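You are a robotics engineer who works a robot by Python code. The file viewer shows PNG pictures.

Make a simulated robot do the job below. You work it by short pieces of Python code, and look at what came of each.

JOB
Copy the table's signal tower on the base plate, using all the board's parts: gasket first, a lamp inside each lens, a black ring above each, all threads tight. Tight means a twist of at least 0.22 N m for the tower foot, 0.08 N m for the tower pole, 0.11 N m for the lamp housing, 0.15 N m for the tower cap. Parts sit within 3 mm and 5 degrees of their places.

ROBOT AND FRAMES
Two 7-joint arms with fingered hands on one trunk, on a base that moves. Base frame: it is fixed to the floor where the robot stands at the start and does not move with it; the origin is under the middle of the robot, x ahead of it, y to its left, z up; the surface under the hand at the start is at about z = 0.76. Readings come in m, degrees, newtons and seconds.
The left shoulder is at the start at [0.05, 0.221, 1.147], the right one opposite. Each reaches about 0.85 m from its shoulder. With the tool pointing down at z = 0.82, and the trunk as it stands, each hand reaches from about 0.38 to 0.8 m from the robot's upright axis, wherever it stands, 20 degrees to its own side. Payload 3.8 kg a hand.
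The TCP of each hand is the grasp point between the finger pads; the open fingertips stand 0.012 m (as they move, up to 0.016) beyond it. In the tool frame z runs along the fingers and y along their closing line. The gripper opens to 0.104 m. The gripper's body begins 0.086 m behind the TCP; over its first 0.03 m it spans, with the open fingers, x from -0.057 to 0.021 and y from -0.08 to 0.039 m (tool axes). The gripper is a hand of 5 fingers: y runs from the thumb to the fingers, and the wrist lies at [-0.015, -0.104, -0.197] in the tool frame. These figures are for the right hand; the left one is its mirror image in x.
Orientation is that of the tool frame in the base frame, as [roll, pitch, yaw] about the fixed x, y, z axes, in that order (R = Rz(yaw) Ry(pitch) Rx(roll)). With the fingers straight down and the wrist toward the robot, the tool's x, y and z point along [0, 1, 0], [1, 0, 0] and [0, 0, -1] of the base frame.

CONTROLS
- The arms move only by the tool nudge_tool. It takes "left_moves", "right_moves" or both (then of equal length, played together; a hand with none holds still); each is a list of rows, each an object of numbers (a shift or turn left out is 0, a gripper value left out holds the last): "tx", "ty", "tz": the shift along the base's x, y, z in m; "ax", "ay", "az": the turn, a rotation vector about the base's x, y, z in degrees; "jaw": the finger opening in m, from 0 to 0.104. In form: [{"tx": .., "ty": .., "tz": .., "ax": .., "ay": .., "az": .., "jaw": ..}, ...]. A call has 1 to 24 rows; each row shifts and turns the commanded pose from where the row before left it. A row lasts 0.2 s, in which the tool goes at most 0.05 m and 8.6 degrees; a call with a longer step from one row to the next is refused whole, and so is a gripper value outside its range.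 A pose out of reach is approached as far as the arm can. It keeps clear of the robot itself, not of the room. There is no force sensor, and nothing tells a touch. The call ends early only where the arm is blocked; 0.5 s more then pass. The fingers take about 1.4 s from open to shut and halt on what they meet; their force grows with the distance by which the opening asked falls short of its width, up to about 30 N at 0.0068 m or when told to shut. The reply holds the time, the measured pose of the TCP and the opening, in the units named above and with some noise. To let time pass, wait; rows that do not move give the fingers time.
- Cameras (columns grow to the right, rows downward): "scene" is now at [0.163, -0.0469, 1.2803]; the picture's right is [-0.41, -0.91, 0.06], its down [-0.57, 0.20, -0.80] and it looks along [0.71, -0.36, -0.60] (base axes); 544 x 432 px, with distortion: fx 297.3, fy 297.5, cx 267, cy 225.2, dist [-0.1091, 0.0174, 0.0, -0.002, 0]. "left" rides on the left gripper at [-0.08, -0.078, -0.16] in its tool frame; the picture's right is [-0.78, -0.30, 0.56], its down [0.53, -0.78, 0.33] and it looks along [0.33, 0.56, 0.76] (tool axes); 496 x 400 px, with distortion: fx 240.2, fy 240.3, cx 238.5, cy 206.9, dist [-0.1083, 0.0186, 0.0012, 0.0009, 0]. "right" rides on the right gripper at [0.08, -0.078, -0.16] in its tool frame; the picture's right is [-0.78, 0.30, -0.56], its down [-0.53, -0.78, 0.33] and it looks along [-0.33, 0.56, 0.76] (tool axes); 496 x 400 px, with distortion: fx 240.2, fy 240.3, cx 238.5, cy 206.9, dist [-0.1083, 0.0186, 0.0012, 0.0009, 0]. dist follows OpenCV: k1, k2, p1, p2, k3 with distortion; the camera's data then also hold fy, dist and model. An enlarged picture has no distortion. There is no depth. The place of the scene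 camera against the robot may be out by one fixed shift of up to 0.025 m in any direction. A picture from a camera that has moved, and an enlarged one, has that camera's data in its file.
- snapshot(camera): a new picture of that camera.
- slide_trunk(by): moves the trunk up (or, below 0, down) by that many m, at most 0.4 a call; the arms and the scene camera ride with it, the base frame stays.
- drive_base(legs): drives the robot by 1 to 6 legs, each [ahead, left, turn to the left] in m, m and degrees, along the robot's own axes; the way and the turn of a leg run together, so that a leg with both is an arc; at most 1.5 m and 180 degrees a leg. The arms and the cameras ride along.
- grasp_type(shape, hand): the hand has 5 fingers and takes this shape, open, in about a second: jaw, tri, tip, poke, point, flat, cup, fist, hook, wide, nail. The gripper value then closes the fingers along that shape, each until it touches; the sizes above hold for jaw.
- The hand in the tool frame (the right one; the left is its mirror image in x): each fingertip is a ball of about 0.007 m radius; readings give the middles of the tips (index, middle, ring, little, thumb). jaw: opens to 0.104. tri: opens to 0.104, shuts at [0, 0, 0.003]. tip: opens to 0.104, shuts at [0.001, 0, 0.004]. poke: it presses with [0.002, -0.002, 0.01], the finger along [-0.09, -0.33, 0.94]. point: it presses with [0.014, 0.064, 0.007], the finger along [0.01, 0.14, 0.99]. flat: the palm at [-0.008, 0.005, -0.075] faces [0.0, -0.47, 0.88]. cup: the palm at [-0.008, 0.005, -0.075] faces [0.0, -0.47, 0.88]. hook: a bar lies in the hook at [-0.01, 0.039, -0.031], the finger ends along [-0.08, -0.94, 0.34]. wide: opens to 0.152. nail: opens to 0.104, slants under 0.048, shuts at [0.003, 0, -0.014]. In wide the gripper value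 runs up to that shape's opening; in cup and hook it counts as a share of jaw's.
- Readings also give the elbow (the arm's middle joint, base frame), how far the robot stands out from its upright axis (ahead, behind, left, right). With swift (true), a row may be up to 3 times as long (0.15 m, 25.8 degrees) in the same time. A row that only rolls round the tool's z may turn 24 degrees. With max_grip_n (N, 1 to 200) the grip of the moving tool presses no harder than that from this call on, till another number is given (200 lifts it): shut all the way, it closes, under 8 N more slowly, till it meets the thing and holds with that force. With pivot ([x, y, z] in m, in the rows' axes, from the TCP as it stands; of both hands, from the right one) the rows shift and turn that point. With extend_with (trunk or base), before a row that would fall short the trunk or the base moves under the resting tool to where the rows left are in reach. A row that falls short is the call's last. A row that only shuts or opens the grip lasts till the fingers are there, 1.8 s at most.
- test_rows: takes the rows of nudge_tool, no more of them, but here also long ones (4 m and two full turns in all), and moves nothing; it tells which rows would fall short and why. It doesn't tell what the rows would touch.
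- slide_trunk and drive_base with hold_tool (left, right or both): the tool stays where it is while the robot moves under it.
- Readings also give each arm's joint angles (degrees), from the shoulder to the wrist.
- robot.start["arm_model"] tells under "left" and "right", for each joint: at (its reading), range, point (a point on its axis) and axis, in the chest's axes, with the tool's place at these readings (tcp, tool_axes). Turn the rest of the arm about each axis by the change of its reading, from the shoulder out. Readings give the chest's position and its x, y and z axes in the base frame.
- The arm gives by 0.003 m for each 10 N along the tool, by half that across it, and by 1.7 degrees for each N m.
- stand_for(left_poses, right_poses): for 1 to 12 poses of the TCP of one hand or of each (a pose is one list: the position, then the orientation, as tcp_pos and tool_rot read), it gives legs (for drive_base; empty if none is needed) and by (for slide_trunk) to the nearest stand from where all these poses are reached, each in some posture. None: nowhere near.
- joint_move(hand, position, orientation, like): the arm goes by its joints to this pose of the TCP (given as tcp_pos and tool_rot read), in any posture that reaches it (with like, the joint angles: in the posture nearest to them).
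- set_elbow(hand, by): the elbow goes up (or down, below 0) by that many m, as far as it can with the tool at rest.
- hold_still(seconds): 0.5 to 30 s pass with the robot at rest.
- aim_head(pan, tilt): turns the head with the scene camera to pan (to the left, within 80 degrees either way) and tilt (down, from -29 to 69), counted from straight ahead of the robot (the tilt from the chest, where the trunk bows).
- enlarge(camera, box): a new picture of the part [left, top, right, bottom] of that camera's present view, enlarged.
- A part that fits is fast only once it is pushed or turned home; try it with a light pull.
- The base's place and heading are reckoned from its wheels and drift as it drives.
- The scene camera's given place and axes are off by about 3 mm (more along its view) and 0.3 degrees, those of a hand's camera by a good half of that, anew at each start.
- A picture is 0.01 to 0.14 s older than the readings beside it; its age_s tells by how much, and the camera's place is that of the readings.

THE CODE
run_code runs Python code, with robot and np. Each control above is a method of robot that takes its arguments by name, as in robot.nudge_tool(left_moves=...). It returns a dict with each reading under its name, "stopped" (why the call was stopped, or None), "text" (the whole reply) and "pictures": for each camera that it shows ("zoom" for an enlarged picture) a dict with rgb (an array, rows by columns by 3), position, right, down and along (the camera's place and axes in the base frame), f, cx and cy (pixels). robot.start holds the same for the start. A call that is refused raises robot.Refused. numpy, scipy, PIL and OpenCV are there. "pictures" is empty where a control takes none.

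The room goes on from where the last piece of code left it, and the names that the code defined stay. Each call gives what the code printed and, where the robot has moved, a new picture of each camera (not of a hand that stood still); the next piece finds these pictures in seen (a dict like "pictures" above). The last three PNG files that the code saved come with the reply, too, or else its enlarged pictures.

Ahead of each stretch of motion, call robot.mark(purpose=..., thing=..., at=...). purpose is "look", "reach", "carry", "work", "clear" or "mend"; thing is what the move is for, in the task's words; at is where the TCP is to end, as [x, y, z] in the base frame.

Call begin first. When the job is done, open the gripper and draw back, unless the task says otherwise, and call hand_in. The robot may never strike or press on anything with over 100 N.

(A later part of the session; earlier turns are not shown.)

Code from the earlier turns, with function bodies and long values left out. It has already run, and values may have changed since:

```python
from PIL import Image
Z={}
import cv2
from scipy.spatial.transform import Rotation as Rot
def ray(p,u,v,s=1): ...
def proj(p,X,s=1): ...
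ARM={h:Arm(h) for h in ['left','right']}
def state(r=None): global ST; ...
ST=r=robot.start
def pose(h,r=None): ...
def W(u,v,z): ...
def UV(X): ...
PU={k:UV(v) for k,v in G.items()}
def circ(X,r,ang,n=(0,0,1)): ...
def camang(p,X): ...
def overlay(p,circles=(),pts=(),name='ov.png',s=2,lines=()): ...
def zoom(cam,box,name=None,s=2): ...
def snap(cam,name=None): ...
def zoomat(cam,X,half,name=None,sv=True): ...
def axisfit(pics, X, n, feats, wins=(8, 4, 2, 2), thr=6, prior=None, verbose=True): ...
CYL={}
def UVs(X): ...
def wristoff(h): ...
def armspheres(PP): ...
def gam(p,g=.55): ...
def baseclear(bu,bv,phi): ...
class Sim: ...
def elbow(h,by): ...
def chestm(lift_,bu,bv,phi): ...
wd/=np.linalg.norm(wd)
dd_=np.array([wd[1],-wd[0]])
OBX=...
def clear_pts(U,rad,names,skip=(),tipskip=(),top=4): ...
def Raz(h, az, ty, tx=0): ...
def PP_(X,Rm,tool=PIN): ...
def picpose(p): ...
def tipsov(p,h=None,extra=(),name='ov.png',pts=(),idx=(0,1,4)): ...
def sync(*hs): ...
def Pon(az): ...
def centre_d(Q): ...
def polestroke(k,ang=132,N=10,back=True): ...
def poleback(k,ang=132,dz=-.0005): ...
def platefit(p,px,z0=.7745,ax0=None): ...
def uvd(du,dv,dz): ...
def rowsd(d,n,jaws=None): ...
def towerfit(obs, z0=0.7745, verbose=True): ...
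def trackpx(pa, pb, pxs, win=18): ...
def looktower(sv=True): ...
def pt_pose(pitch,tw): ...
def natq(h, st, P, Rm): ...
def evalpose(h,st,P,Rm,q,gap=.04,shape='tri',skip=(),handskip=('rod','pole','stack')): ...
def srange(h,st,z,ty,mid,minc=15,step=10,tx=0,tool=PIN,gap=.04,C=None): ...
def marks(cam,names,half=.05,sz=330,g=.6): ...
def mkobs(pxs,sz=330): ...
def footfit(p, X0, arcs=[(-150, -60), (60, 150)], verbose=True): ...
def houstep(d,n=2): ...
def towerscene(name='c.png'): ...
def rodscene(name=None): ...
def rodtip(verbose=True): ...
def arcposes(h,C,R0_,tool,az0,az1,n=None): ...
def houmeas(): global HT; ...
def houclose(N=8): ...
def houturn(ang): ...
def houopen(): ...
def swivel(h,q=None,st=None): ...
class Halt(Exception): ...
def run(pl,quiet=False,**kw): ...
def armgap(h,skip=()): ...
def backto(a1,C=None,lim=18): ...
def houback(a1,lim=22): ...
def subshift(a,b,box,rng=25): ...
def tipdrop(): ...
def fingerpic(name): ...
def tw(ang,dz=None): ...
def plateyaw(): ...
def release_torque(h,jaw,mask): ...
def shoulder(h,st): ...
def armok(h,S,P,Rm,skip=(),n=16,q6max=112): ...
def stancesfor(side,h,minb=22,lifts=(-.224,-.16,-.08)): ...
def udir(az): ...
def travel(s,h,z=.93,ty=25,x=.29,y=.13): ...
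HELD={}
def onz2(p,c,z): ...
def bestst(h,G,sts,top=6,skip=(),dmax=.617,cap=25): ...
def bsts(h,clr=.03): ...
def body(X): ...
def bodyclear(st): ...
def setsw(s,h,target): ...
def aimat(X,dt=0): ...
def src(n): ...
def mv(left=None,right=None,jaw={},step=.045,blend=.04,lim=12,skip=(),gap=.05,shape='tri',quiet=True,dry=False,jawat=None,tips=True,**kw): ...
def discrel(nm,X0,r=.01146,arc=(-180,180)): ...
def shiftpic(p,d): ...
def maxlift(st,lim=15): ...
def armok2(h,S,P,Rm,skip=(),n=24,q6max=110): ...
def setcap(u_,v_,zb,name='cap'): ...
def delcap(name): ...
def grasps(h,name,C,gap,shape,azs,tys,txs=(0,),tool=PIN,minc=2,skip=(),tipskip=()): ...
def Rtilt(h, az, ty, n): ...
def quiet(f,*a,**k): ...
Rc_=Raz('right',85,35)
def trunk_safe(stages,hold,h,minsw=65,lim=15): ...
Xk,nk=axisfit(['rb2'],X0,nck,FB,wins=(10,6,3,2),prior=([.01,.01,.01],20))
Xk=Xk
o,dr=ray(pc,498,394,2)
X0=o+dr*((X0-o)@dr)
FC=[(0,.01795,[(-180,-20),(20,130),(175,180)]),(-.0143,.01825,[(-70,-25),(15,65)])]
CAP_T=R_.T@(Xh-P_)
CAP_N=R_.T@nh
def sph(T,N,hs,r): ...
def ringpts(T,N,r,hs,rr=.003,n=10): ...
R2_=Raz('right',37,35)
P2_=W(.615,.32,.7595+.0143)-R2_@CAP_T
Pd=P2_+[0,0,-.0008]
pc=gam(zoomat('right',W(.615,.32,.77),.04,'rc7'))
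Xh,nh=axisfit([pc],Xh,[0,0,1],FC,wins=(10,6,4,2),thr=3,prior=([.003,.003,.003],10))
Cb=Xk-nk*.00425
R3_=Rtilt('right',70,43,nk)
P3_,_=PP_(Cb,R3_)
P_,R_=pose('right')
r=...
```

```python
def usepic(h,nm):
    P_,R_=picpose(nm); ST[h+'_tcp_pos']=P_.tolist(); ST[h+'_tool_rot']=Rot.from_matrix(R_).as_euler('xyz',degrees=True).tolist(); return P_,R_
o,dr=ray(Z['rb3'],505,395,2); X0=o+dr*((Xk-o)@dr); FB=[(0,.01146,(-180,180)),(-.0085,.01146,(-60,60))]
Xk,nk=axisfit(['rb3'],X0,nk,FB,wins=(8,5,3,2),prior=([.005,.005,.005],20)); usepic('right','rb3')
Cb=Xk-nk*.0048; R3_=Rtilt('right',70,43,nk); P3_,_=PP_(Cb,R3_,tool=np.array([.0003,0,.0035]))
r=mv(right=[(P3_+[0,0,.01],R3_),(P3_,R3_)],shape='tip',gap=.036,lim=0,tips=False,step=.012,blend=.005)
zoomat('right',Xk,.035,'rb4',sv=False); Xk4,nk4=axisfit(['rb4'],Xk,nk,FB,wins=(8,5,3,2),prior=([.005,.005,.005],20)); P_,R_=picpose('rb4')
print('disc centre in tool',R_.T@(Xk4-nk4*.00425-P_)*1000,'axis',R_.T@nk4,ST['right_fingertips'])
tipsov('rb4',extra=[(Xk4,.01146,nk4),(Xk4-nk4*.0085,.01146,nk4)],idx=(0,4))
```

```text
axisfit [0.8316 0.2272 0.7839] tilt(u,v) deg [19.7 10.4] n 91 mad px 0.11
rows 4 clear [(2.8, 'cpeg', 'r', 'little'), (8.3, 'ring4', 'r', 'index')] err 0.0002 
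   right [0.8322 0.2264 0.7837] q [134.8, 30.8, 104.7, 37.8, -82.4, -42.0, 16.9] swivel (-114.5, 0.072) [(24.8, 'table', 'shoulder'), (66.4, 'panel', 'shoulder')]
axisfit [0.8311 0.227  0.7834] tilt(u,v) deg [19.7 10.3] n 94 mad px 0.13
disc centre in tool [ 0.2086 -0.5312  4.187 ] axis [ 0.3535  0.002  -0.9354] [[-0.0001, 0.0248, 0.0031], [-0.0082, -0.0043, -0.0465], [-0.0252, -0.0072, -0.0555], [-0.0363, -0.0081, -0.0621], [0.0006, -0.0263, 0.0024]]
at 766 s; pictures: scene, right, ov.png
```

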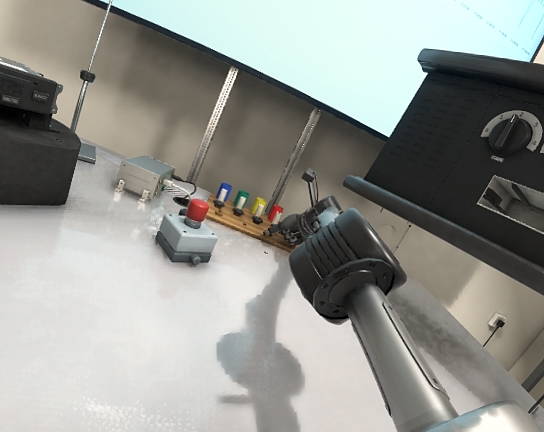

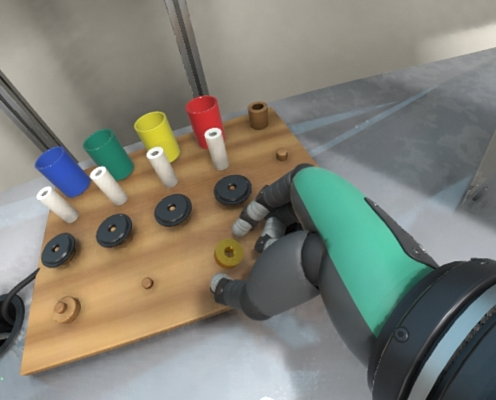

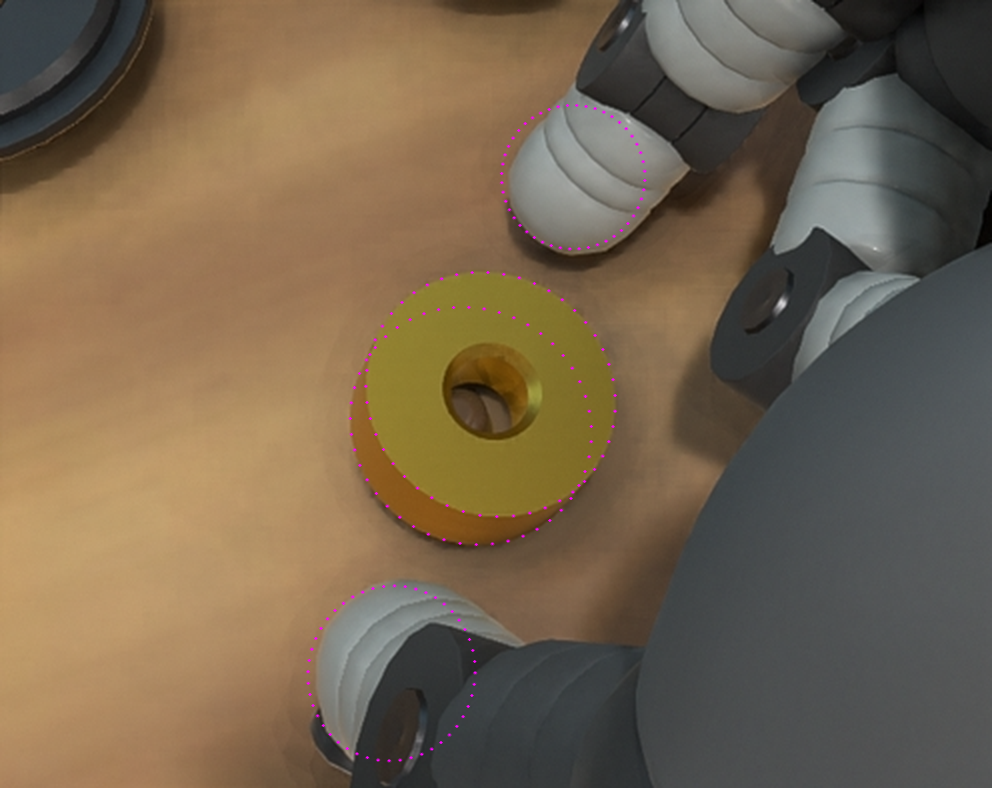

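```python
d=-nk4*.0013
r=robot.nudge_tool(right_moves=[dict(tx=float(d[0]),ty=float(d[1]),tz=float(d[2]),jaw=.03),dict(jaw=0.)]+[dict()]*6,max_grip_n=5); state(r); print(r['time'],r['right_finger_gap'],r['right_fingertips'],r['stopped'])
zoomat('right',Xk,.035,'rb5',sv=False); FB2=[(0,.01146,[(-170,-30),(30,150)]),(-.0085,.01146,[(-80,-30),(20,50)])]; Xk5,nk5=axisfit(['rb5'],Xk4,nk4,FB2,wins=(8,5,3,2),prior=([.005,.005,.005],20)); P_,R_=picpose('rb5')
T=np.array(r['right_fingertips'])[[0,4]]; Cn=R_.T@(Xk5-nk5*.00425-P_); Nn=R_.T@nk5; print('disc centre in tool',Cn*1000,'axis',Nn,'tips over mid-plane',(T-Cn)@Nn*1000)
tipsov('rb5',extra=[(Xk5,.01146,nk5),(Xk5-nk5*.0085,.01146,nk5)],idx=(0,4))
```

```text
768.7 0.0194 [[0.001, 0.0147, 0.004], [-0.0085, -0.0033, -0.0545], [-0.0248, -0.0046, -0.063], [-0.0376, -0.007, -0.0679], [0.0, -0.0169, 0.0037]] None
axisfit [0.8294 0.2253 0.7796] tilt(u,v) deg [ 1.4 17.5] n 47 mad px 0.20
disc centre in tool [-0.2312  1.7327  7.3069] axis [ 0.5106 -0.2806 -0.8127] tips over mid-plane [-0.3218  8.2771]
at 769 s; pictures: scene, right, ov.png
```

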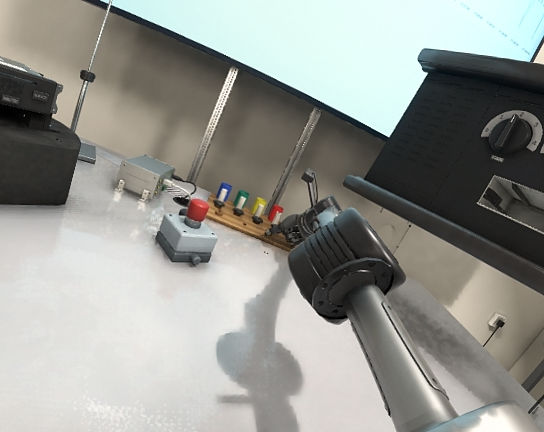

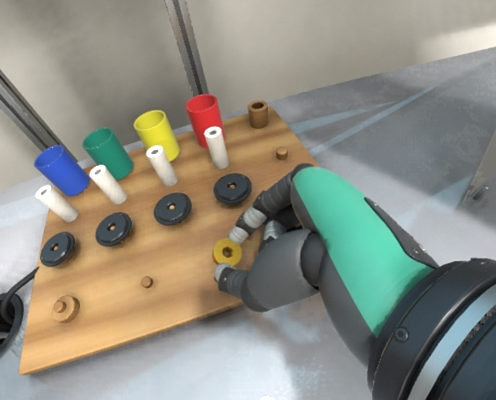

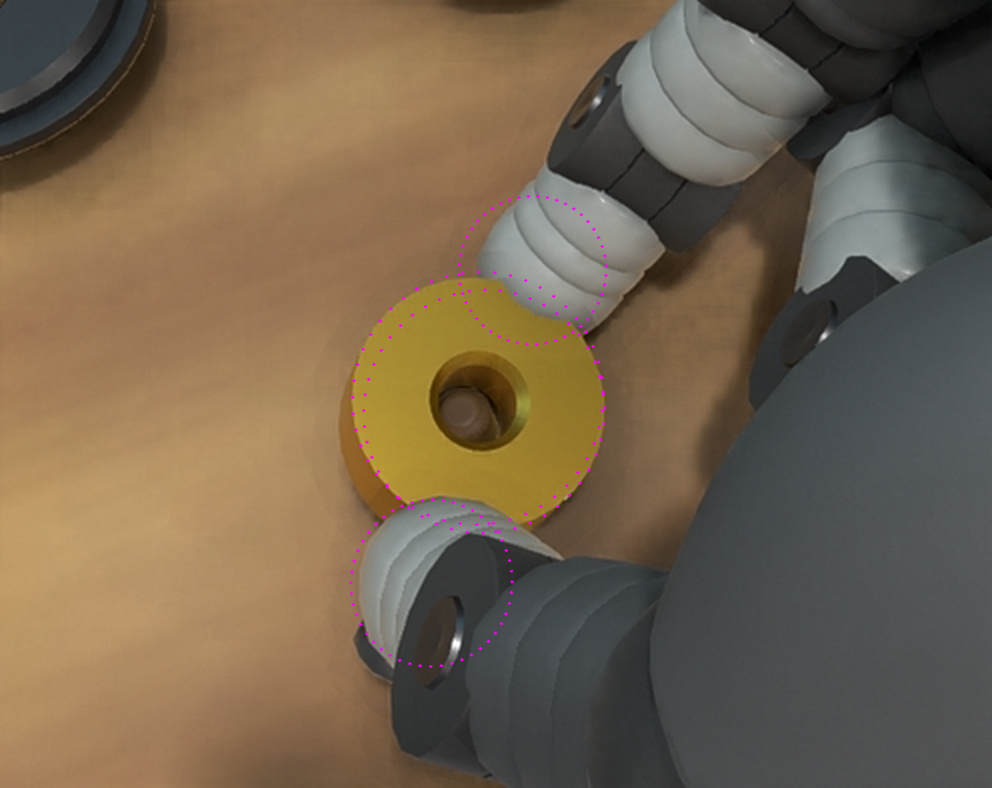

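```python
FB4=[(0,.01146,(-180,180)),(-.0085,.01146,(-60,60)),(0,.00455,(-180,180))]
Xk4,nk4=axisfit(['rb4'],Xk4,nk4,FB4,wins=(3,2),prior=([.005,.005,.005],20))
o,dr=ray(Z['rb5'],479,401,2); X0=o+dr*((Xk4-o)@dr)
for sg in (1,-1):
    FB2=[(0,.01146,[(-170,-40),(30,130)] if sg>0 else [(-130,-30),(40,170)]),(-.0085,.01146,[(-85,-45)] if sg>0 else [(45,85)]),(0,.00455,(-180,180))]
    Xk5,nk5=axisfit(['rb5'],X0,nk4,FB2,wins=(4,3,2),prior=([.003,.003,.003],10)); P_,R_=picpose('rb5')
    Cn=R_.T@(Xk5-nk5*.00425-P_); Nn=R_.T@nk5; print('disc centre in tool',Cn*1000,'axis',Nn,'tips over mid-plane',(T-Cn)@Nn*1000)
    overlay('rb5',circles=[(Xk5,.01146,nk5),(Xk5-nk5*.0085,.01146,nk5),(Xk5,.00455,nk5)],name='ov%d.png'%(sg+1))
```

```text
axisfit [0.8311 0.227  0.7835] tilt(u,v) deg [19.7 10.4] n 163 mad px 0.11
axisfit [0.8297 0.2279 0.7836] tilt(u,v) deg [17.9 14. ] n 124 mad px 0.09
disc centre in tool [ 1.965  -1.2923  3.8797] axis [ 0.3422 -0.0687 -0.9371] tips over mid-plane [-1.5419  0.5685]
axisfit [0.8297 0.2279 0.7836] tilt(u,v) deg [18.  13.8] n 115 mad px 0.11
disc centre in tool [ 1.9831 -1.3315  3.8281] axis [ 0.3439 -0.0651 -0.9368] tips over mid-plane [-1.5423  0.451 ]
at 769 s; pictures: ov2.png, ov0.png
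```

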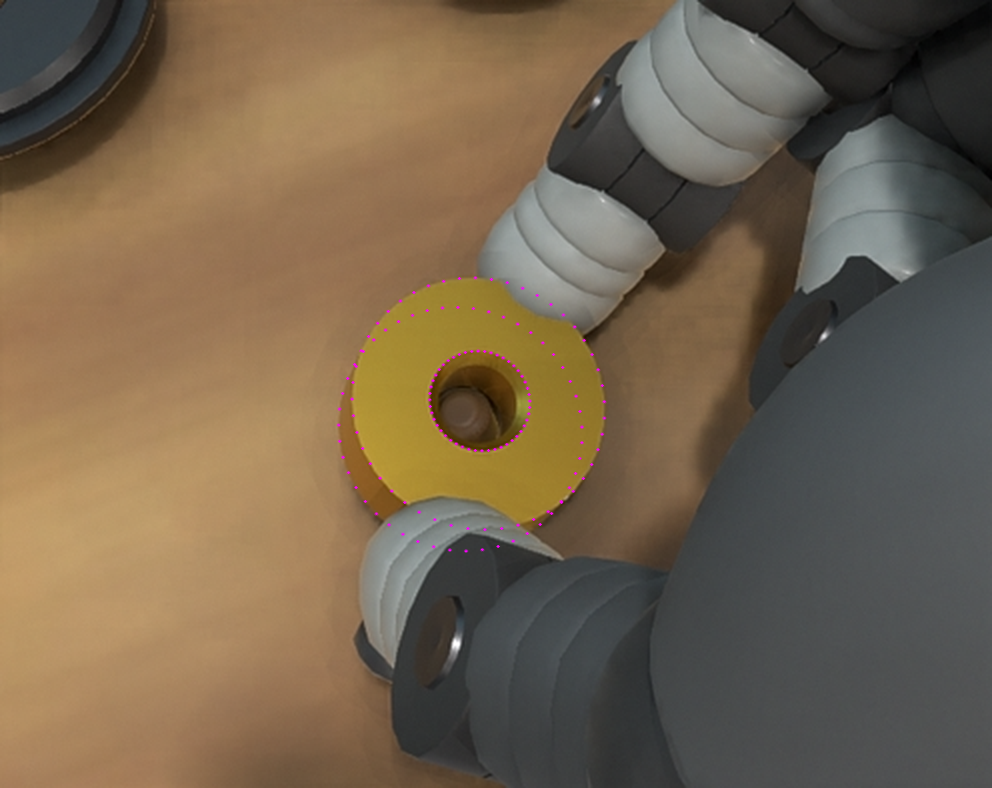

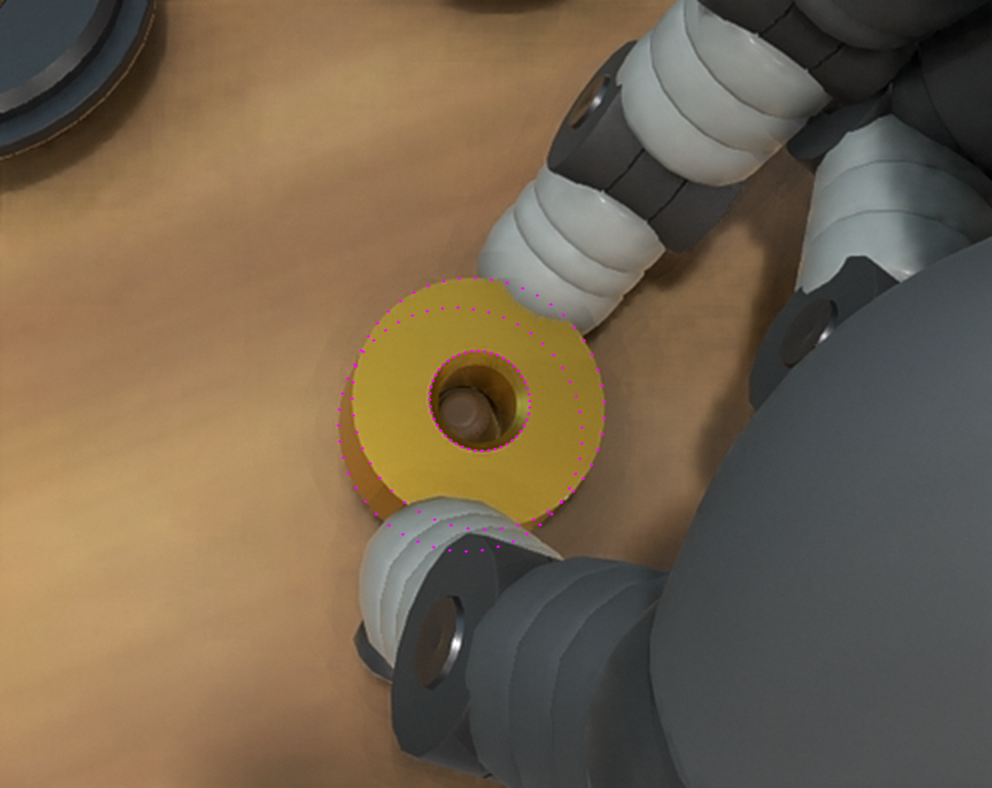

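```python
robot.mark(purpose='carry',thing='brass disc',at=W(.86,.39,.90).tolist())
BR_T=R_.T@(Xk5-P_); BR_N=Nn
r=run(dict(right_moves=rowsd(np.array([0,0,.006]),3)+rowsd(np.array([0,0,.010]),2)+[dict()]*3),quiet=True); print(r['time'],r['right_finger_gap'],r['right_fingertips'])
def brassin(nm='rb6',ov=True):
    global BR_T,BR_N
    P_,R_=pose('right'); zoomat('right',P_+R_@BR_T,.035,nm,sv=False); P_,R_=picpose(nm); n_=R_@BR_N
    p=Z[nm]; c0=camang(p,P_+R_@BR_T)
    X_,n_=axisfit([nm],P_+R_@BR_T,n_,[(0,.01146,(-180,180)),(0,.00455,(-180,180))],wins=(6,4,3,2),prior=([.003,.003,.003],4),verbose=False)
    T=np.array(ST['right_fingertips'])[[0,4]]; BR_T=R_.T@(X_-P_); BR_N=R_.T@n_; Cn=BR_T-BR_N*.00425
    print('disc centre in tool',(Cn*1000).round(1),'axis',BR_N.round(3),'tips over mid-plane',((T-Cn)@BR_N*1000).round(1))
    if ov: overlay(nm,circles=[(X_,.01146,n_),(X_-n_*.0085,.01146,n_),(X_,.00455,n_)])
    return X_,n_
brassin();
```

```text
770.4 0.0146 [[0.0013, 0.0142, 0.0037], [-0.0084, -0.0033, -0.0541], [-0.0257, -0.0053, -0.0616], [-0.0377, -0.0067, -0.0666], [0.0004, -0.0162, 0.0033]]
disc centre in tool [ 1.7 -1.6  4.7] axis [ 0.379 -0.047 -0.924] tips over mid-plane [0.  1.5]
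at 770 s; pictures: scene, right, ov.png
```

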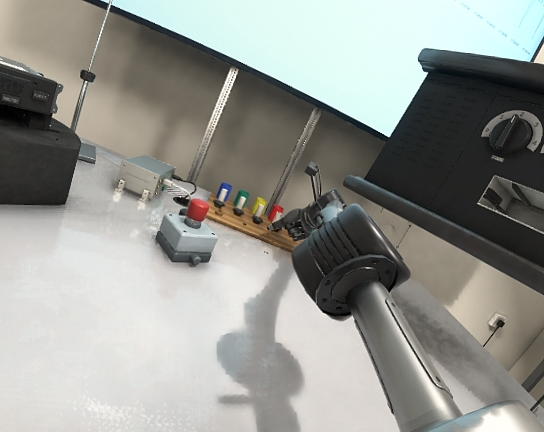

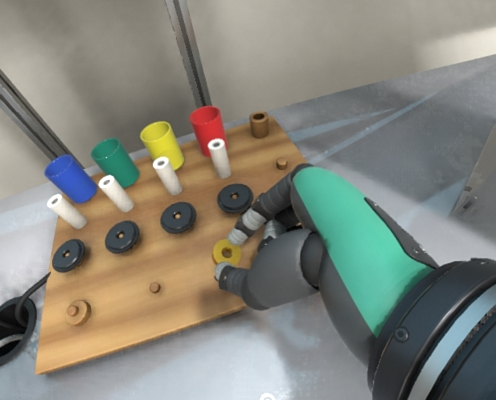

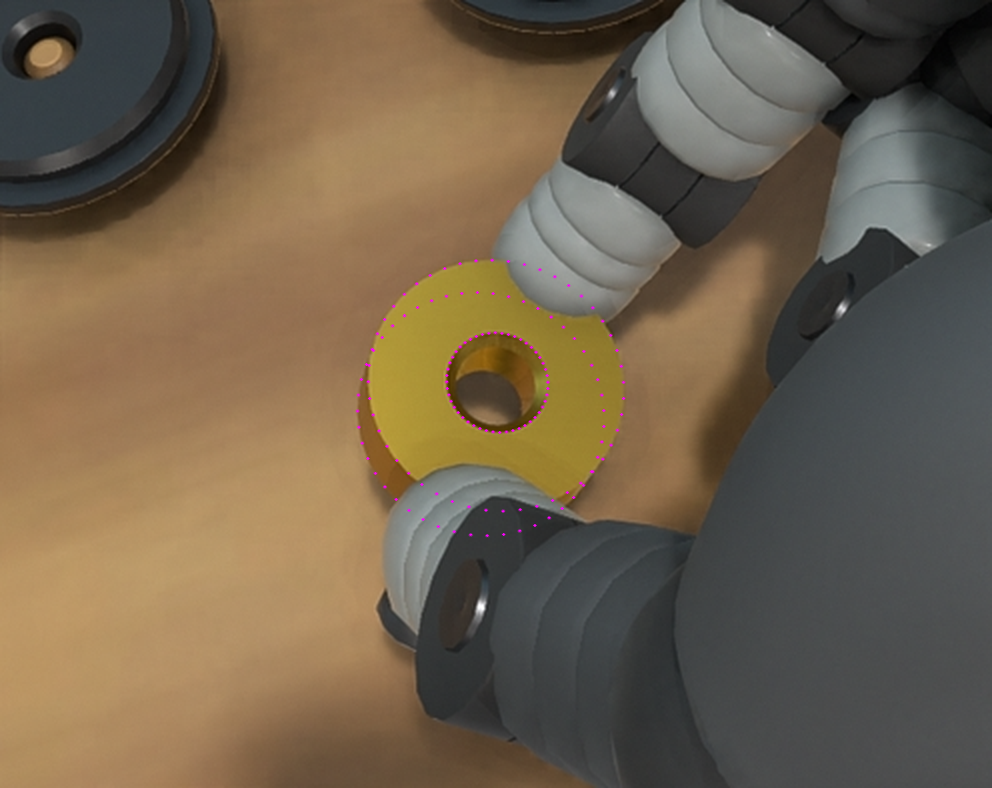

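```python
r=robot.hold_still(seconds=2); state(r); print(r['time'],r['right_finger_gap'],r['right_fingertips']); brassin('rb7');
```

```text
772.4 0.0146 [[0.0013, 0.0142, 0.0037], [-0.0084, -0.0033, -0.0541], [-0.0257, -0.0053, -0.0616], [-0.0377, -0.0067, -0.0666], [0.0004, -0.0162, 0.0033]]
disc centre in tool [ 1.7 -1.6  4.8] axis [ 0.381 -0.051 -0.923] tips over mid-plane [0.  1.6]
at 772 s; pictures: scene, ov.png
```

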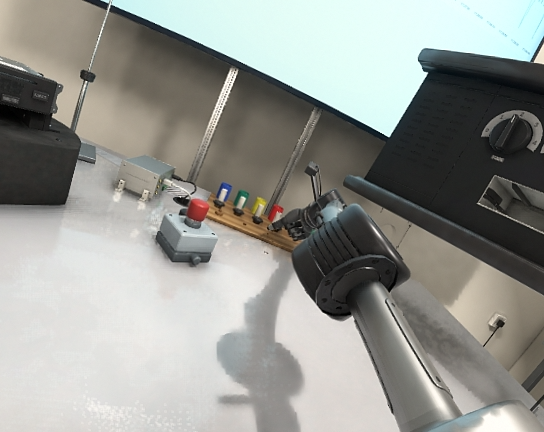

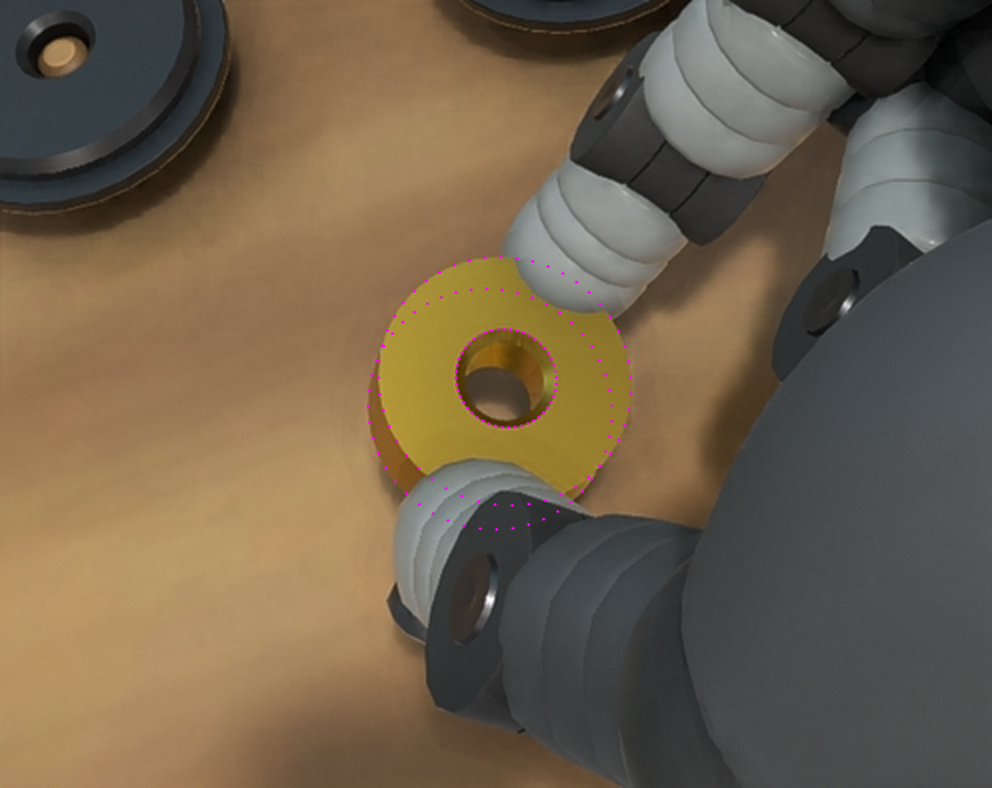

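```python
HELD['right']=ringpts(BR_T,BR_N,.0115,(-.0055,-.003),n=8); CYL.pop('brass',None)
LU,LF=[float(np.linalg.norm(ARM['left'].p[i]-ARM['left'].p[j])) for i,j in ((1,3),(3,5))]; print(LU,LF); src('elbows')
def elb_at(h,S,Wr,sw):
    D=np.linalg.norm(Wr-S); a=(Wr-S)/D; x=(D*D+LU*LU-LF*LF)/(2*D); rr=np.sqrt(max(LU*LU-x*x,0)); dn=np.array([0,0,-1.]); dn-=a*(dn@a); dn/=np.linalg.norm(dn); out=np.cross(a,dn)*(1 if h=='left' else -1)
    return S+a*x+rr*(dn*np.cos(np.radians(sw))+out*np.sin(np.radians(sw)))
def armsw(h,S,P,Rm,sws,skip=(),dmax=.619):
    Wr=P+Rm@wristoff(h); D=np.linalg.norm(Wr-S)
    if D>dmax: return (-999,'reach','%.3f'%D),D
    w=(999,)
    for sw in sws:
        E=elb_at(h,S,Wr,sw); PPx=np.zeros((7,3));PPx[1]=S;PPx[3]=E;PPx[5]=Wr; Xa,rad,names=armspheres(PPx); w=min(w,clear_pts(UVs(Xa[1:]),rad[1:],names[1:],skip=skip,top=1)[0])
    return w,D
ZR=.7855
CYL['st1']=(.8495,.067,.0187,.824,.8315); CYL['st2']=(.8495,.067,.0187,.8315,.8385)
T_={}
T_['r4pick']=grasps('left','ring4',W(.8515,.1665,ZR),.045,'tip',range(-60,11,5),(30,35,40,45),minc=1,skip=('st1','st2'),tipskip=('ped4',))
T_['r4put']=grasps('left','st1',W(.8495,.067,.8255),.045,'tip',range(-60,31,5),(30,35,40,45),minc=1,skip=('st2','ring4'),tipskip=('red',))
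T_['r3pick']=grasps('left','ring3',W(.7915,.1665,ZR),.045,'tip',range(-45,1,3),(40,43,46,48),minc=0,skip=('st2','ring4'),tipskip=('ped3',))
T_['r3put']=grasps('left','st2',W(.8495,.067,.8325),.045,'tip',range(-60,31,5),(40,43,46,48),minc=1,skip=('ring3','ring4'),tipskip=('red','st1'))
T_['l4pick']=grasps('left','lamp4',W(.8505,.1178,.809),.026,'tip',range(-70,31,5),(35,40,45,50,55,60),minc=0,skip=('ring3','ring4','lpeg4'))
for k,G in T_.items(): print(k,len(G),sorted({g[0] for g in G}), max(G,key=lambda g:g[5][0][0])[:2] if G else '', max(g[5][0] for g in G) if G else '')
```

```text
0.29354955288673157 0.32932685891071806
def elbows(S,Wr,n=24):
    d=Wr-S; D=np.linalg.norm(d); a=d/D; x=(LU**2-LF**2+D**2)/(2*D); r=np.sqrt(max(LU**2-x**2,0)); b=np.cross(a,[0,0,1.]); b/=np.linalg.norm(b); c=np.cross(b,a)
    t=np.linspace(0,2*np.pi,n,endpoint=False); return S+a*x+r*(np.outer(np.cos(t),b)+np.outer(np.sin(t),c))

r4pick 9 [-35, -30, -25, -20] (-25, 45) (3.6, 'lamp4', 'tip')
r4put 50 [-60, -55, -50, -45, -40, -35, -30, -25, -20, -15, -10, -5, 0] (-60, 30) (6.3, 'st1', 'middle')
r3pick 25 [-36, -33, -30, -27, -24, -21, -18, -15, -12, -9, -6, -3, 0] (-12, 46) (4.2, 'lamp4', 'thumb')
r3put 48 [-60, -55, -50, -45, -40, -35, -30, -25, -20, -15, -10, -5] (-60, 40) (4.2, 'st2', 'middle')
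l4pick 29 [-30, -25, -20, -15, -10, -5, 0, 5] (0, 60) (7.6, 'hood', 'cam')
at 772 s; pictures: none, as the robot has not moved
```

```python
res=[]
skC={'r4pick':('st1','st2'),'r4put':('st2','ring4'),'r3pick':('st2','ring4'),'r3put':('ring3','ring4'),'l4pick':('ring3','ring4')}
for lf in (-.18,-.16,-.14,-.12,-.10):
    for phi in (-92,-100,-110,-120,-130):
        for sv in (-.02,.01,.04,.07,.10):
            S0=UV(shoulder('left',(lf,0,0,phi))); bv=sv-S0[1]
            for bu in np.arange(1.76,1.95,.003):
                if baseclear(bu,bv,phi)[0]>=16: break
            st=(lf,round(float(bu),3),round(float(bv),3),phi); bc=bodyclear(st)
            if bc[0]<14: continue
            S=shoulder('left',st); out={}
            for k in ('r3pick','r4pick','r4put','r3put','l4pick'):
                b=((-999,),)
                for g in T_[k]:
                    if g[5][0][0]<2.5: continue
                    c,D=armsw('left',S,g[3],g[4],(-20,0,20),skip=skC[k]); 
                    if c[0]>b[0][0]: b=(c,g[0],g[1],round(D,3))
                out[k]=b
                if b[0][0]<0: break
            res.append((min(v[0][0] for v in out.values()),st,UV(S).round(3).tolist(),out))
res.sort(key=lambda r:-r[0])
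for r_ in res[:8]: print(r_[:3]); [print('     ',k,v) for k,v in r_[3].items()]
```

```text
(3.4, (-0.16, 1.814, 0.155, -92), [1.589, 0.04, 0.954])
      r3pick ((3.4, 'hood', 'wr'), -12, 48, np.float64(0.619))
      r4pick ((3.6, 'hood', 'wr'), -30, 40, np.float64(0.587))
      r4put ((41.9, 'dash', 'fore'), -40, 45, np.float64(0.604))
      r3put ((44.7, 'dash', 'fore'), -45, 48, np.float64(0.613))
      l4pick ((12.3, 'dash', 'fore'), -25, 35, np.float64(0.588))
(2.2, (-0.18, 1.814, 0.164, -92), [1.588, 0.04, 0.928])
      r3pick ((2.2, 'acrL', 'fore'), -12, 48, np.float64(0.617))
      r4pick ((4.1, 'hood', 'fore'), -35, 30, np.float64(0.612))
      r4put ((46.2, 'dash', 'fore'), -45, 45, np.float64(0.616))
      r3put ((50.7, 'dash', 'fore'), -45, 48, np.float64(0.613))
      l4pick ((16.5, 'dash', 'fore'), -25, 35, np.float64(0.589))
(-8.5, (-0.18, 1.844, 0.029, -130), [1.59, 0.07, 0.928])
      r3pick ((-8.5, 'acrL', 'fore'), -12, 46, np.float64(0.618))
(-8.6, (-0.16, 1.814, 0.185, -92), [1.589, 0.07, 0.954])
      r3pick ((-8.6, 'acrL', 'fore'), -12, 46, np.float64(0.618))
(-9.2, (-0.14, 1.814, 0.175, -92), [1.589, 0.07, 0.98])
      r3pick ((-9.2, 'acrL', 'fore'), -12, 48, np.float64(0.618))
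(-9.5, (-0.18, 1.814, 0.194, -92), [1.588, 0.07, 0.928])
      r3pick ((-9.5, 'acrL', 'fore'), -12, 46, np.float64(0.617))
(-9.7, (-0.18, 1.85, 0.074, -120), [1.592, 0.07, 0.928])
      r3pick ((-9.7, 'acrL', 'fore'), -12, 48, np.float64(0.617))
(-10.7, (-0.18, 1.832, 0.162, -100), [1.591, 0.07, 0.928])
      r3pick ((-10.7, 'acrL', 'fore'), -12, 48, np.float64(0.616))
at 772 s; pictures: none, as the robot has not moved
```

```python
def obx_lines(k):
    o,a_,b_,z_=OBX[k]; C=[W(*(o+dd_*x+wd*y),z) for x in a_ for y in b_ for z in z_]
    return [(C[i],C[j]) for i in range(8) for j in range(i+1,8) if bin(i^j).count('1')==1]
ps=snap('scene'); Pc,Rc=chestm(*Sim().st); PP=Pc+ARM['right'].fk(np.array(ST['right_joint angles']),True)[2]@Rc.T
dv=lambda X:(X-ps['position'])/np.linalg.norm(X-ps['position'])
pz=zoom('scene',[250,110,450,310]); overlay(pz,lines=obx_lines('hood')+obx_lines('acrL'),circles=[(PP[5],.055,dv(PP[5])),(PP[3],.068,dv(PP[3]))],name='ov.png')
pr=snap('right'); overlay(pr,lines=obx_lines('acrL'),name='ov2.png')
```

```text
at 772 s; pictures: ov.png, ov2.png
```

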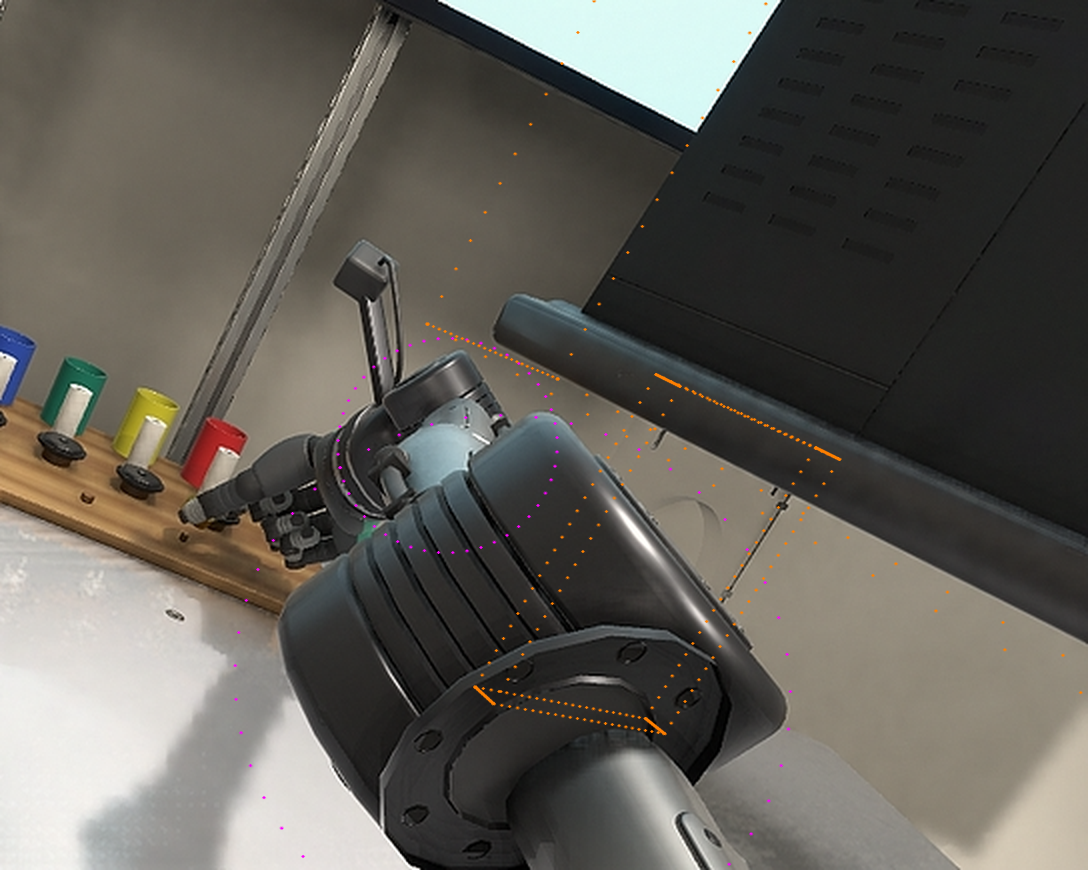

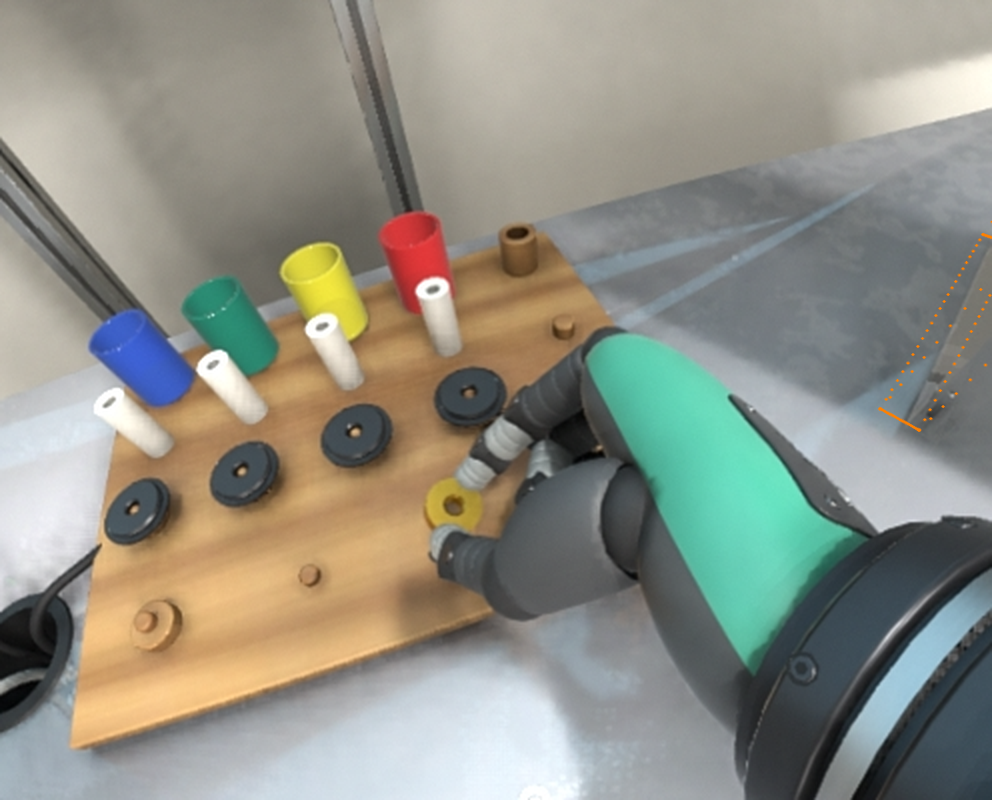

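```python
def mkst(lf,phi,sv,clr=16):
    S0=UV(shoulder('left',(lf,0,0,phi))); bv=sv-S0[1]
    for bu in np.arange(1.76,1.95,.002):
        if baseclear(bu,bv,phi)[0]>=clr: break
    return (lf,round(float(bu),3),round(float(bv),3),phi)
def simat(st,poses,qs=None,**k):
    s=Sim(**k); s.st=list(st)
    for h,(P,Rm) in poses.items():
        Pc,Rc=chestm(*st); q0=np.array(qs[h],float); q,e=ARM[h].ik(Rc.T@(P-Pc),Rc.T@Rm,q0,margin=0,it=200); s.q[h]=q
        if e>1e-3: print('ik',h,e)
    return s
QT={'left':[-20,22,0,139,8,-65,50],'right':[-24,19,0,140,14,-65,48]}
for phi,sv in ((-125,.07),(-110,.07),(-134,.09)):
    stC=mkst(-.224,phi,sv); print('==',stC,bodyclear(stC),UV(shoulder('left',stC)).round(3))
    s=Sim(); s.st=[.05,*stC[1:]]
    s=simat(s.st,{'left':(s.B(.37,.17,.92),Raz('left',phi+180+25,30)),'right':(s.B(.35,-.27,.70),Raz('right',phi+180,25))},QT,gap=.045,shape='tip'); s.check(); s.rep(3)
    for i,(u_,v_,z_,az) in enumerate([(1.40,-.2,.88,50),(1.22,-.15,.87,10),(1.07,-.08,.87,-20)]):
        s.arms('e%d'%i,left=[(W(u_,v_,z_),Raz('left',az,40))]); print(swivel('left',s.q['left'],s.st)); s.rep(3)
```

```text
== (-0.224, 1.846, 0.068, -125) (16.7, 'cab', 'base') [1.577 0.07  0.869]
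ik left 0.020931627321019716
  err 0.0000 [(-4.5, 'wall', 'r', 'index', ''), (16.7, 'cab', '', 'base', ''), (26.3, 'self', 'r', '', '')]
   left [-15.  26.   0. 144.  21. -74.  54.] el uv [1.57 0.29 0.94] body [-0.03  0.35]
   right [-31.   6.   6. 118.  -4. -39.  56.] el uv [2.12 0.01 0.95] body [-0.11 -0.25]
(4.3, 0.265)
  err 0.0000 [(-4.5, 'wall', 'r', 'index', 'e0'), (16.7, 'cab', '', 'base', 'e0'), (16.9, 'self', 'l', '', 'e0')]
   left [ -8.   5.  -7. 129. -19. -68.  81.] el uv [1.65 0.21 0.91] body [-0.    0.24]
   right [-31.   6.   6. 118.  -4. -39.  56.] el uv [2.12 0.01 0.95] body [-0.11 -0.25]
(0.6, 0.227)
  err 0.0000 [(-4.5, 'wall', 'r', 'index', 'e1'), (0.5, 'self', 'l', '', 'e1'), (16.7, 'cab', '', 'base', 'e1')]
   left [ 13.   1.   6. 105. -39. -77. 102.] el uv [1.6  0.12 0.91] body [0.1  0.23]
   right [-31.   6.   6. 118.  -4. -39.  56.] el uv [2.12 0.01 0.95] body [-0.11 -0.25]
(-1.1, 0.151)
  err 0.0000 [(-4.5, 'wall', 'r', 'index', 'e2'), (8.9, 'self', 'l', '', 'e2'), (16.7, 'cab', '', 'base', 'e2')]
   left [ 37.   9.  16.  69. -49. -81. 121.] el uv [1.5  0.05 0.97] body [0.21 0.28]
   right [-31.   6.   6. 118.  -4. -39.  56.] el uv [2.12 0.01 0.95] body [-0.11 -0.25]
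== (-0.224, 1.844, 0.138, -110) (16.0, 'cab', 'base') [1.584 0.07  0.869]
ik left 0.0209316273210195
  err 0.0000 [(16.0, 'cab', '', 'base', ''), (26.3, 'self', 'r', '', ''), (52.0, 'screen', 'l', 'wr', '')]
   left [-15.  26.   0. 144.  21. -74.  54.] el uv [1.52 0.28 0.94] body [-0.03  0.35]
   right [-31.   6.   6. 118.  -4. -39.  56.] el uv [2.12 0.16 0.95] body [-0.11 -0.25]
(5.2, 0.264)
  err 0.0000 [(14.3, 'self', 'l', '', 'e0'), (16.0, 'cab', '', 'base', 'e0'), (26.3, 'self', 'r', '', 'e0')]
   left [ -8.   4.   3. 129. -22. -70.  86.] el uv [1.62 0.22 0.91] body [-0.    0.24]
   right [-31.   6.   6. 118.  -4. -39.  56.] el uv [2.12 0.16 0.95] body [-0.11 -0.25]
(0.6, 0.228)
  err 0.0000 [(5.6, 'self', 'l', '', 'e1'), (16.0, 'cab', '', 'base', 'e1'), (26.3, 'self', 'r', '', 'e1')]
   left [ 12.   3.  17. 106. -41. -79. 105.] el uv [1.58 0.13 0.91] body [0.1  0.24]
   right [-31.   6.   6. 118.  -4. -39.  56.] el uv [2.12 0.16 0.95] body [-0.11 -0.25]
(-1.2, 0.157)
  err 0.0000 [(16.0, 'cab', '', 'base', 'e2'), (21.2, 'self', 'l', '', 'e2'), (26.3, 'self', 'r', '', 'e2')]
   left [ 34.  15.  28.  72. -50. -83. 122.] el uv [1.49 0.06 0.97] body [0.19 0.31]
   right [-31.   6.   6. 118.  -4. -39.  56.] el uv [2.12 0.16 0.95] body [-0.11 -0.25]
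== (-0.224, 1.84, 0.046, -134) (16.3, 'cab', 'base') [1.575 0.09  0.869]
ik left 0.020931627321019552
  err 0.0000 [(-25.9, 'wall', 'r', 'index', ''), (16.3, 'cab', '', 'base', ''), (26.3, 'self', 'r', '', '')]
   left [-15.  26.   0. 144.  21. -74.  54.] el uv [1.61 0.31 0.94] body [-0.03  0.35]
   right [-31.   6.   6. 118.  -4. -39.  56.] el uv [ 2.1  -0.05  0.95] body [-0.11 -0.25]
(3.0, 0.262)
  err 0.0000 [(-25.9, 'wall', 'r', 'index', 'e0'), (12.9, 'self', 'l', '', 'e0'), (16.3, 'cab', '', 'base', 'e0')]
   left [ -5.   5. -14. 127. -18. -67.  78.] el uv [1.66 0.2  0.91] body [0.01 0.24]
   right [-31.   6.   6. 118.  -4. -39.  56.] el uv [ 2.1  -0.05  0.95] body [-0.11 -0.25]
(1.9, 0.221)
  err 0.0001 [(-25.9, 'wall', 'r', 'index', 'e1'), (0.1, 'self', 'l', '', 'e1'), (16.3, 'cab', '', 'base', 'e1')]
   left [ 15.   1.  -3. 102. -38. -77. 103.] el uv [1.6  0.12 0.92] body [0.12 0.23]
   right [-31.   6.   6. 118.  -4. -39.  56.] el uv [ 2.1  -0.05  0.95] body [-0.11 -0.25]
(0.5, 0.138)
  err 0.0000 [(-25.9, 'wall', 'r', 'index', 'e2'), (7.8, 'self', 'l', '', 'e2'), (16.3, 'cab', '', 'base', 'e2')]
   left [ 42.   6.   7.  64. -48. -80. 123.] el uv [1.5  0.06 0.98] body [0.23 0.25]
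   right [-31.   6.   6. 118.  -4. -39.  56.] el uv [ 2.1  -0.05  0.95] body [-0.11 -0.25]
at 772 s; pictures: none, as the robot has not moved
```

```python
robot.mark(purpose='carry',thing='brass disc',at=W(.86,.39,.90).tolist())
P_,R_=usepic('right','rb7'); Rtr=Raz('right',80,30)
r=mv(right=[(P_+uvd(0,.01,.02),R_),(W(.85,.31,.86),Raz('right',76,36))],shape='tip',gap=.02,lim=10,blend=.02)
trunk_safe([-.1],'right','right',minsw=70,lim=15)
r=mv(right=[(W(.86,.42,.91),Rtr)],shape='tip',gap=.02)
trunk_safe([.1],'right','right',minsw=50,lim=15)
s=Sim(gap=.02,held=HELD); z0=UV(ST['right_elbow'])[2]; setsw(s,'right',-5); Pc,Rc=chestm(*s.st); z1=(Pc+ARM['right'].fk(s.q['right'],True)[2]@Rc.T)[3][2]; print(z0,z1); s.rep(4)
elbow('right',float(z1-z0)-.003); print(swivel('right'))
brassin('rb8');
```

```text
rows 4 clear [(17.1, 'bpeg', 'r', 'held'), (19.5, 'board', 'r', 'tip'), (21.4, 'cpeg', 'r', 'ring')] err 0.0000 
   right [0.8502 0.309  0.8619] q [145.7, 10.4, 94.8, 69.5, -86.0, -49.4, 7.6] swivel (-112.3, 0.152) [(24.8, 'table', 'shoulder'), (66.5, 'panel', 'shoulder')]
lift -0.095 None swivel (-116.2, 0.127) [(104.2, 'dash', 'wr'), (104.2, 'hood', 'wr')] [117.8, 15.6, 110.9, 59.4, -81.0, -32.5, 8.2] sim [(48.9, 'table', 'r', 'shoulder'), (63.8, 'board', 'r', 'tip')]
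rows 4 clear [(73.5, 'hood', 'r', 'palm'), (77.3, 'dash', 'r', 'palm'), (87.0, 'stub1', 'r', 'tip')] err 0.0000 
   right [0.861  0.4196 0.9091] q [133.0, -2.9, 110.6, 93.3, -80.1, -34.7, -8.6] swivel (-122.2, 0.204) [(151.2, 'dash', 'wr'), (151.2, 'hood', 'wr')]
lift 0.100 None swivel (-123.7, 0.147) [(149.2, 'dash', 'wr'), (149.2, 'hood', 'wr')] [95.1, 9.1, 127.8, 67.7, -59.7, -17.0, -16.7] sim [(90.1, 'hood', 'r', 'palm'), (91.3, 'dash', 'r', 'palm')]
1.2481 1.0300576795426237
  err 0.0000 [(18.1, 'handle', '', 'base', ''), (57.6, 'self', 'l', '', ''), (87.9, 'hood', 'r', 'palm', ''), (88.8, 'dash', 'r', 'palm', '')]
   left [-29.  13.   0. 108. -10. -35.  68.] el uv [0.75 1.54 1.  ] body [-0.1   0.29]
   right [ 33.  18.  37.  68. -15. -57.  57.] el uv [0.94 0.89 1.03] body [ 0.18 -0.33]
right [33.5, 17.7, 37.2, 67.8, -15.3, -56.9, 56.6] [0.9359 0.8945 1.0299] None
(-6.1, 0.148)
disc centre in tool [ 1.6 -0.8  4.8] axis [ 0.387 -0.046 -0.921] tips over mid-plane [-0.2  1.9]
at 784 s; pictures: scene, right, left, ov.png
```

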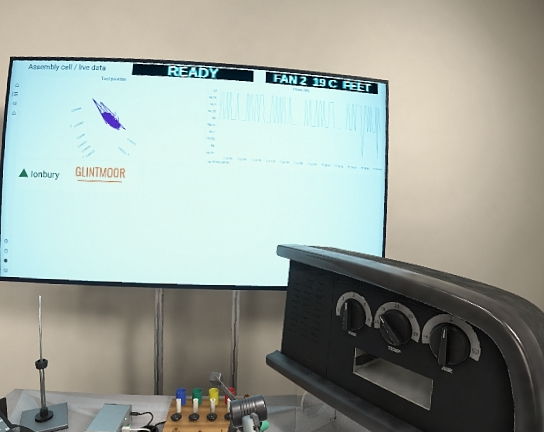

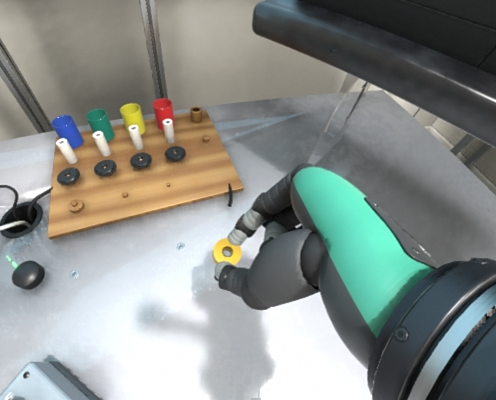

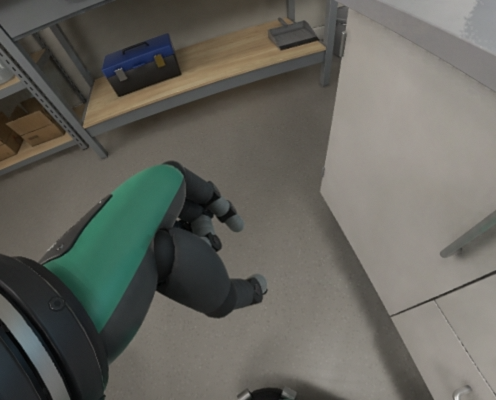

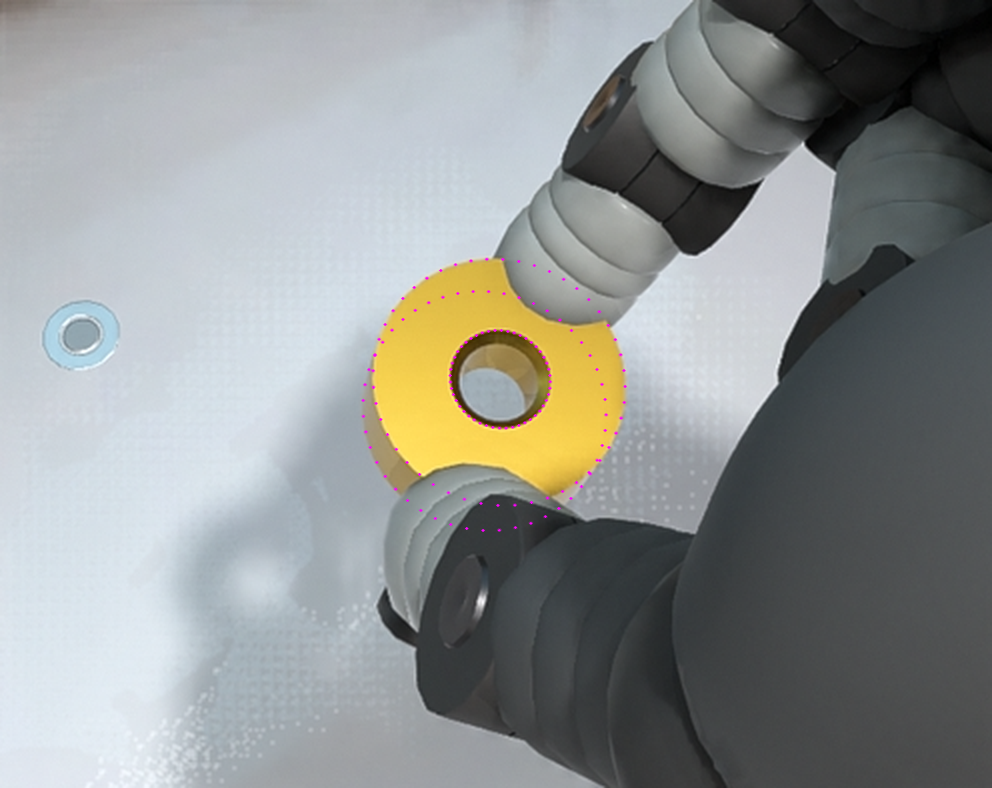

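```python
for nm in ('rb5','rb6','rb7','rb8'):
    s_=Z[nm]['ST']; T=np.array(s_['right_fingertips']); print(nm,s_['time'],s_['right_finger_gap'],T[0],T[4],T[1],np.linalg.norm(T[0]-T[4]).round(4))
ims=[]
for nm in ('rb5','rb6','rb7','rb8'):
    p=Z[nm]; P_,R_=picpose(nm); c=proj(p,P_+R_@[.001,0,.003])[0]; im=p['rgb']; M=np.float32([[2,0,200-2*c[0]],[0,2,230-2*c[1]]]); ims.append(cv2.warpAffine(im,M,(400,460),flags=cv2.INTER_CUBIC))
Image.fromarray(np.hstack(ims)).save('a.png')
```

```text
rb5 768.7 0.0194 [0.001  0.0147 0.004 ] [ 0.     -0.0169  0.0037] [-0.0085 -0.0033 -0.0545] 0.0316
rb6 770.4 0.0146 [0.0013 0.0142 0.0037] [ 0.0004 -0.0162  0.0033] [-0.0084 -0.0033 -0.0541] 0.0304
rb7 772.4 0.0146 [0.0013 0.0142 0.0037] [ 0.0004 -0.0162  0.0033] [-0.0084 -0.0033 -0.0541] 0.0304
rb8 784.1 0.0152 [0.0004 0.0125 0.0039] [ 0.0005 -0.0162  0.0031] [-0.0079 -0.0036 -0.0573] 0.0287
at 784 s; pictures: a.png
```

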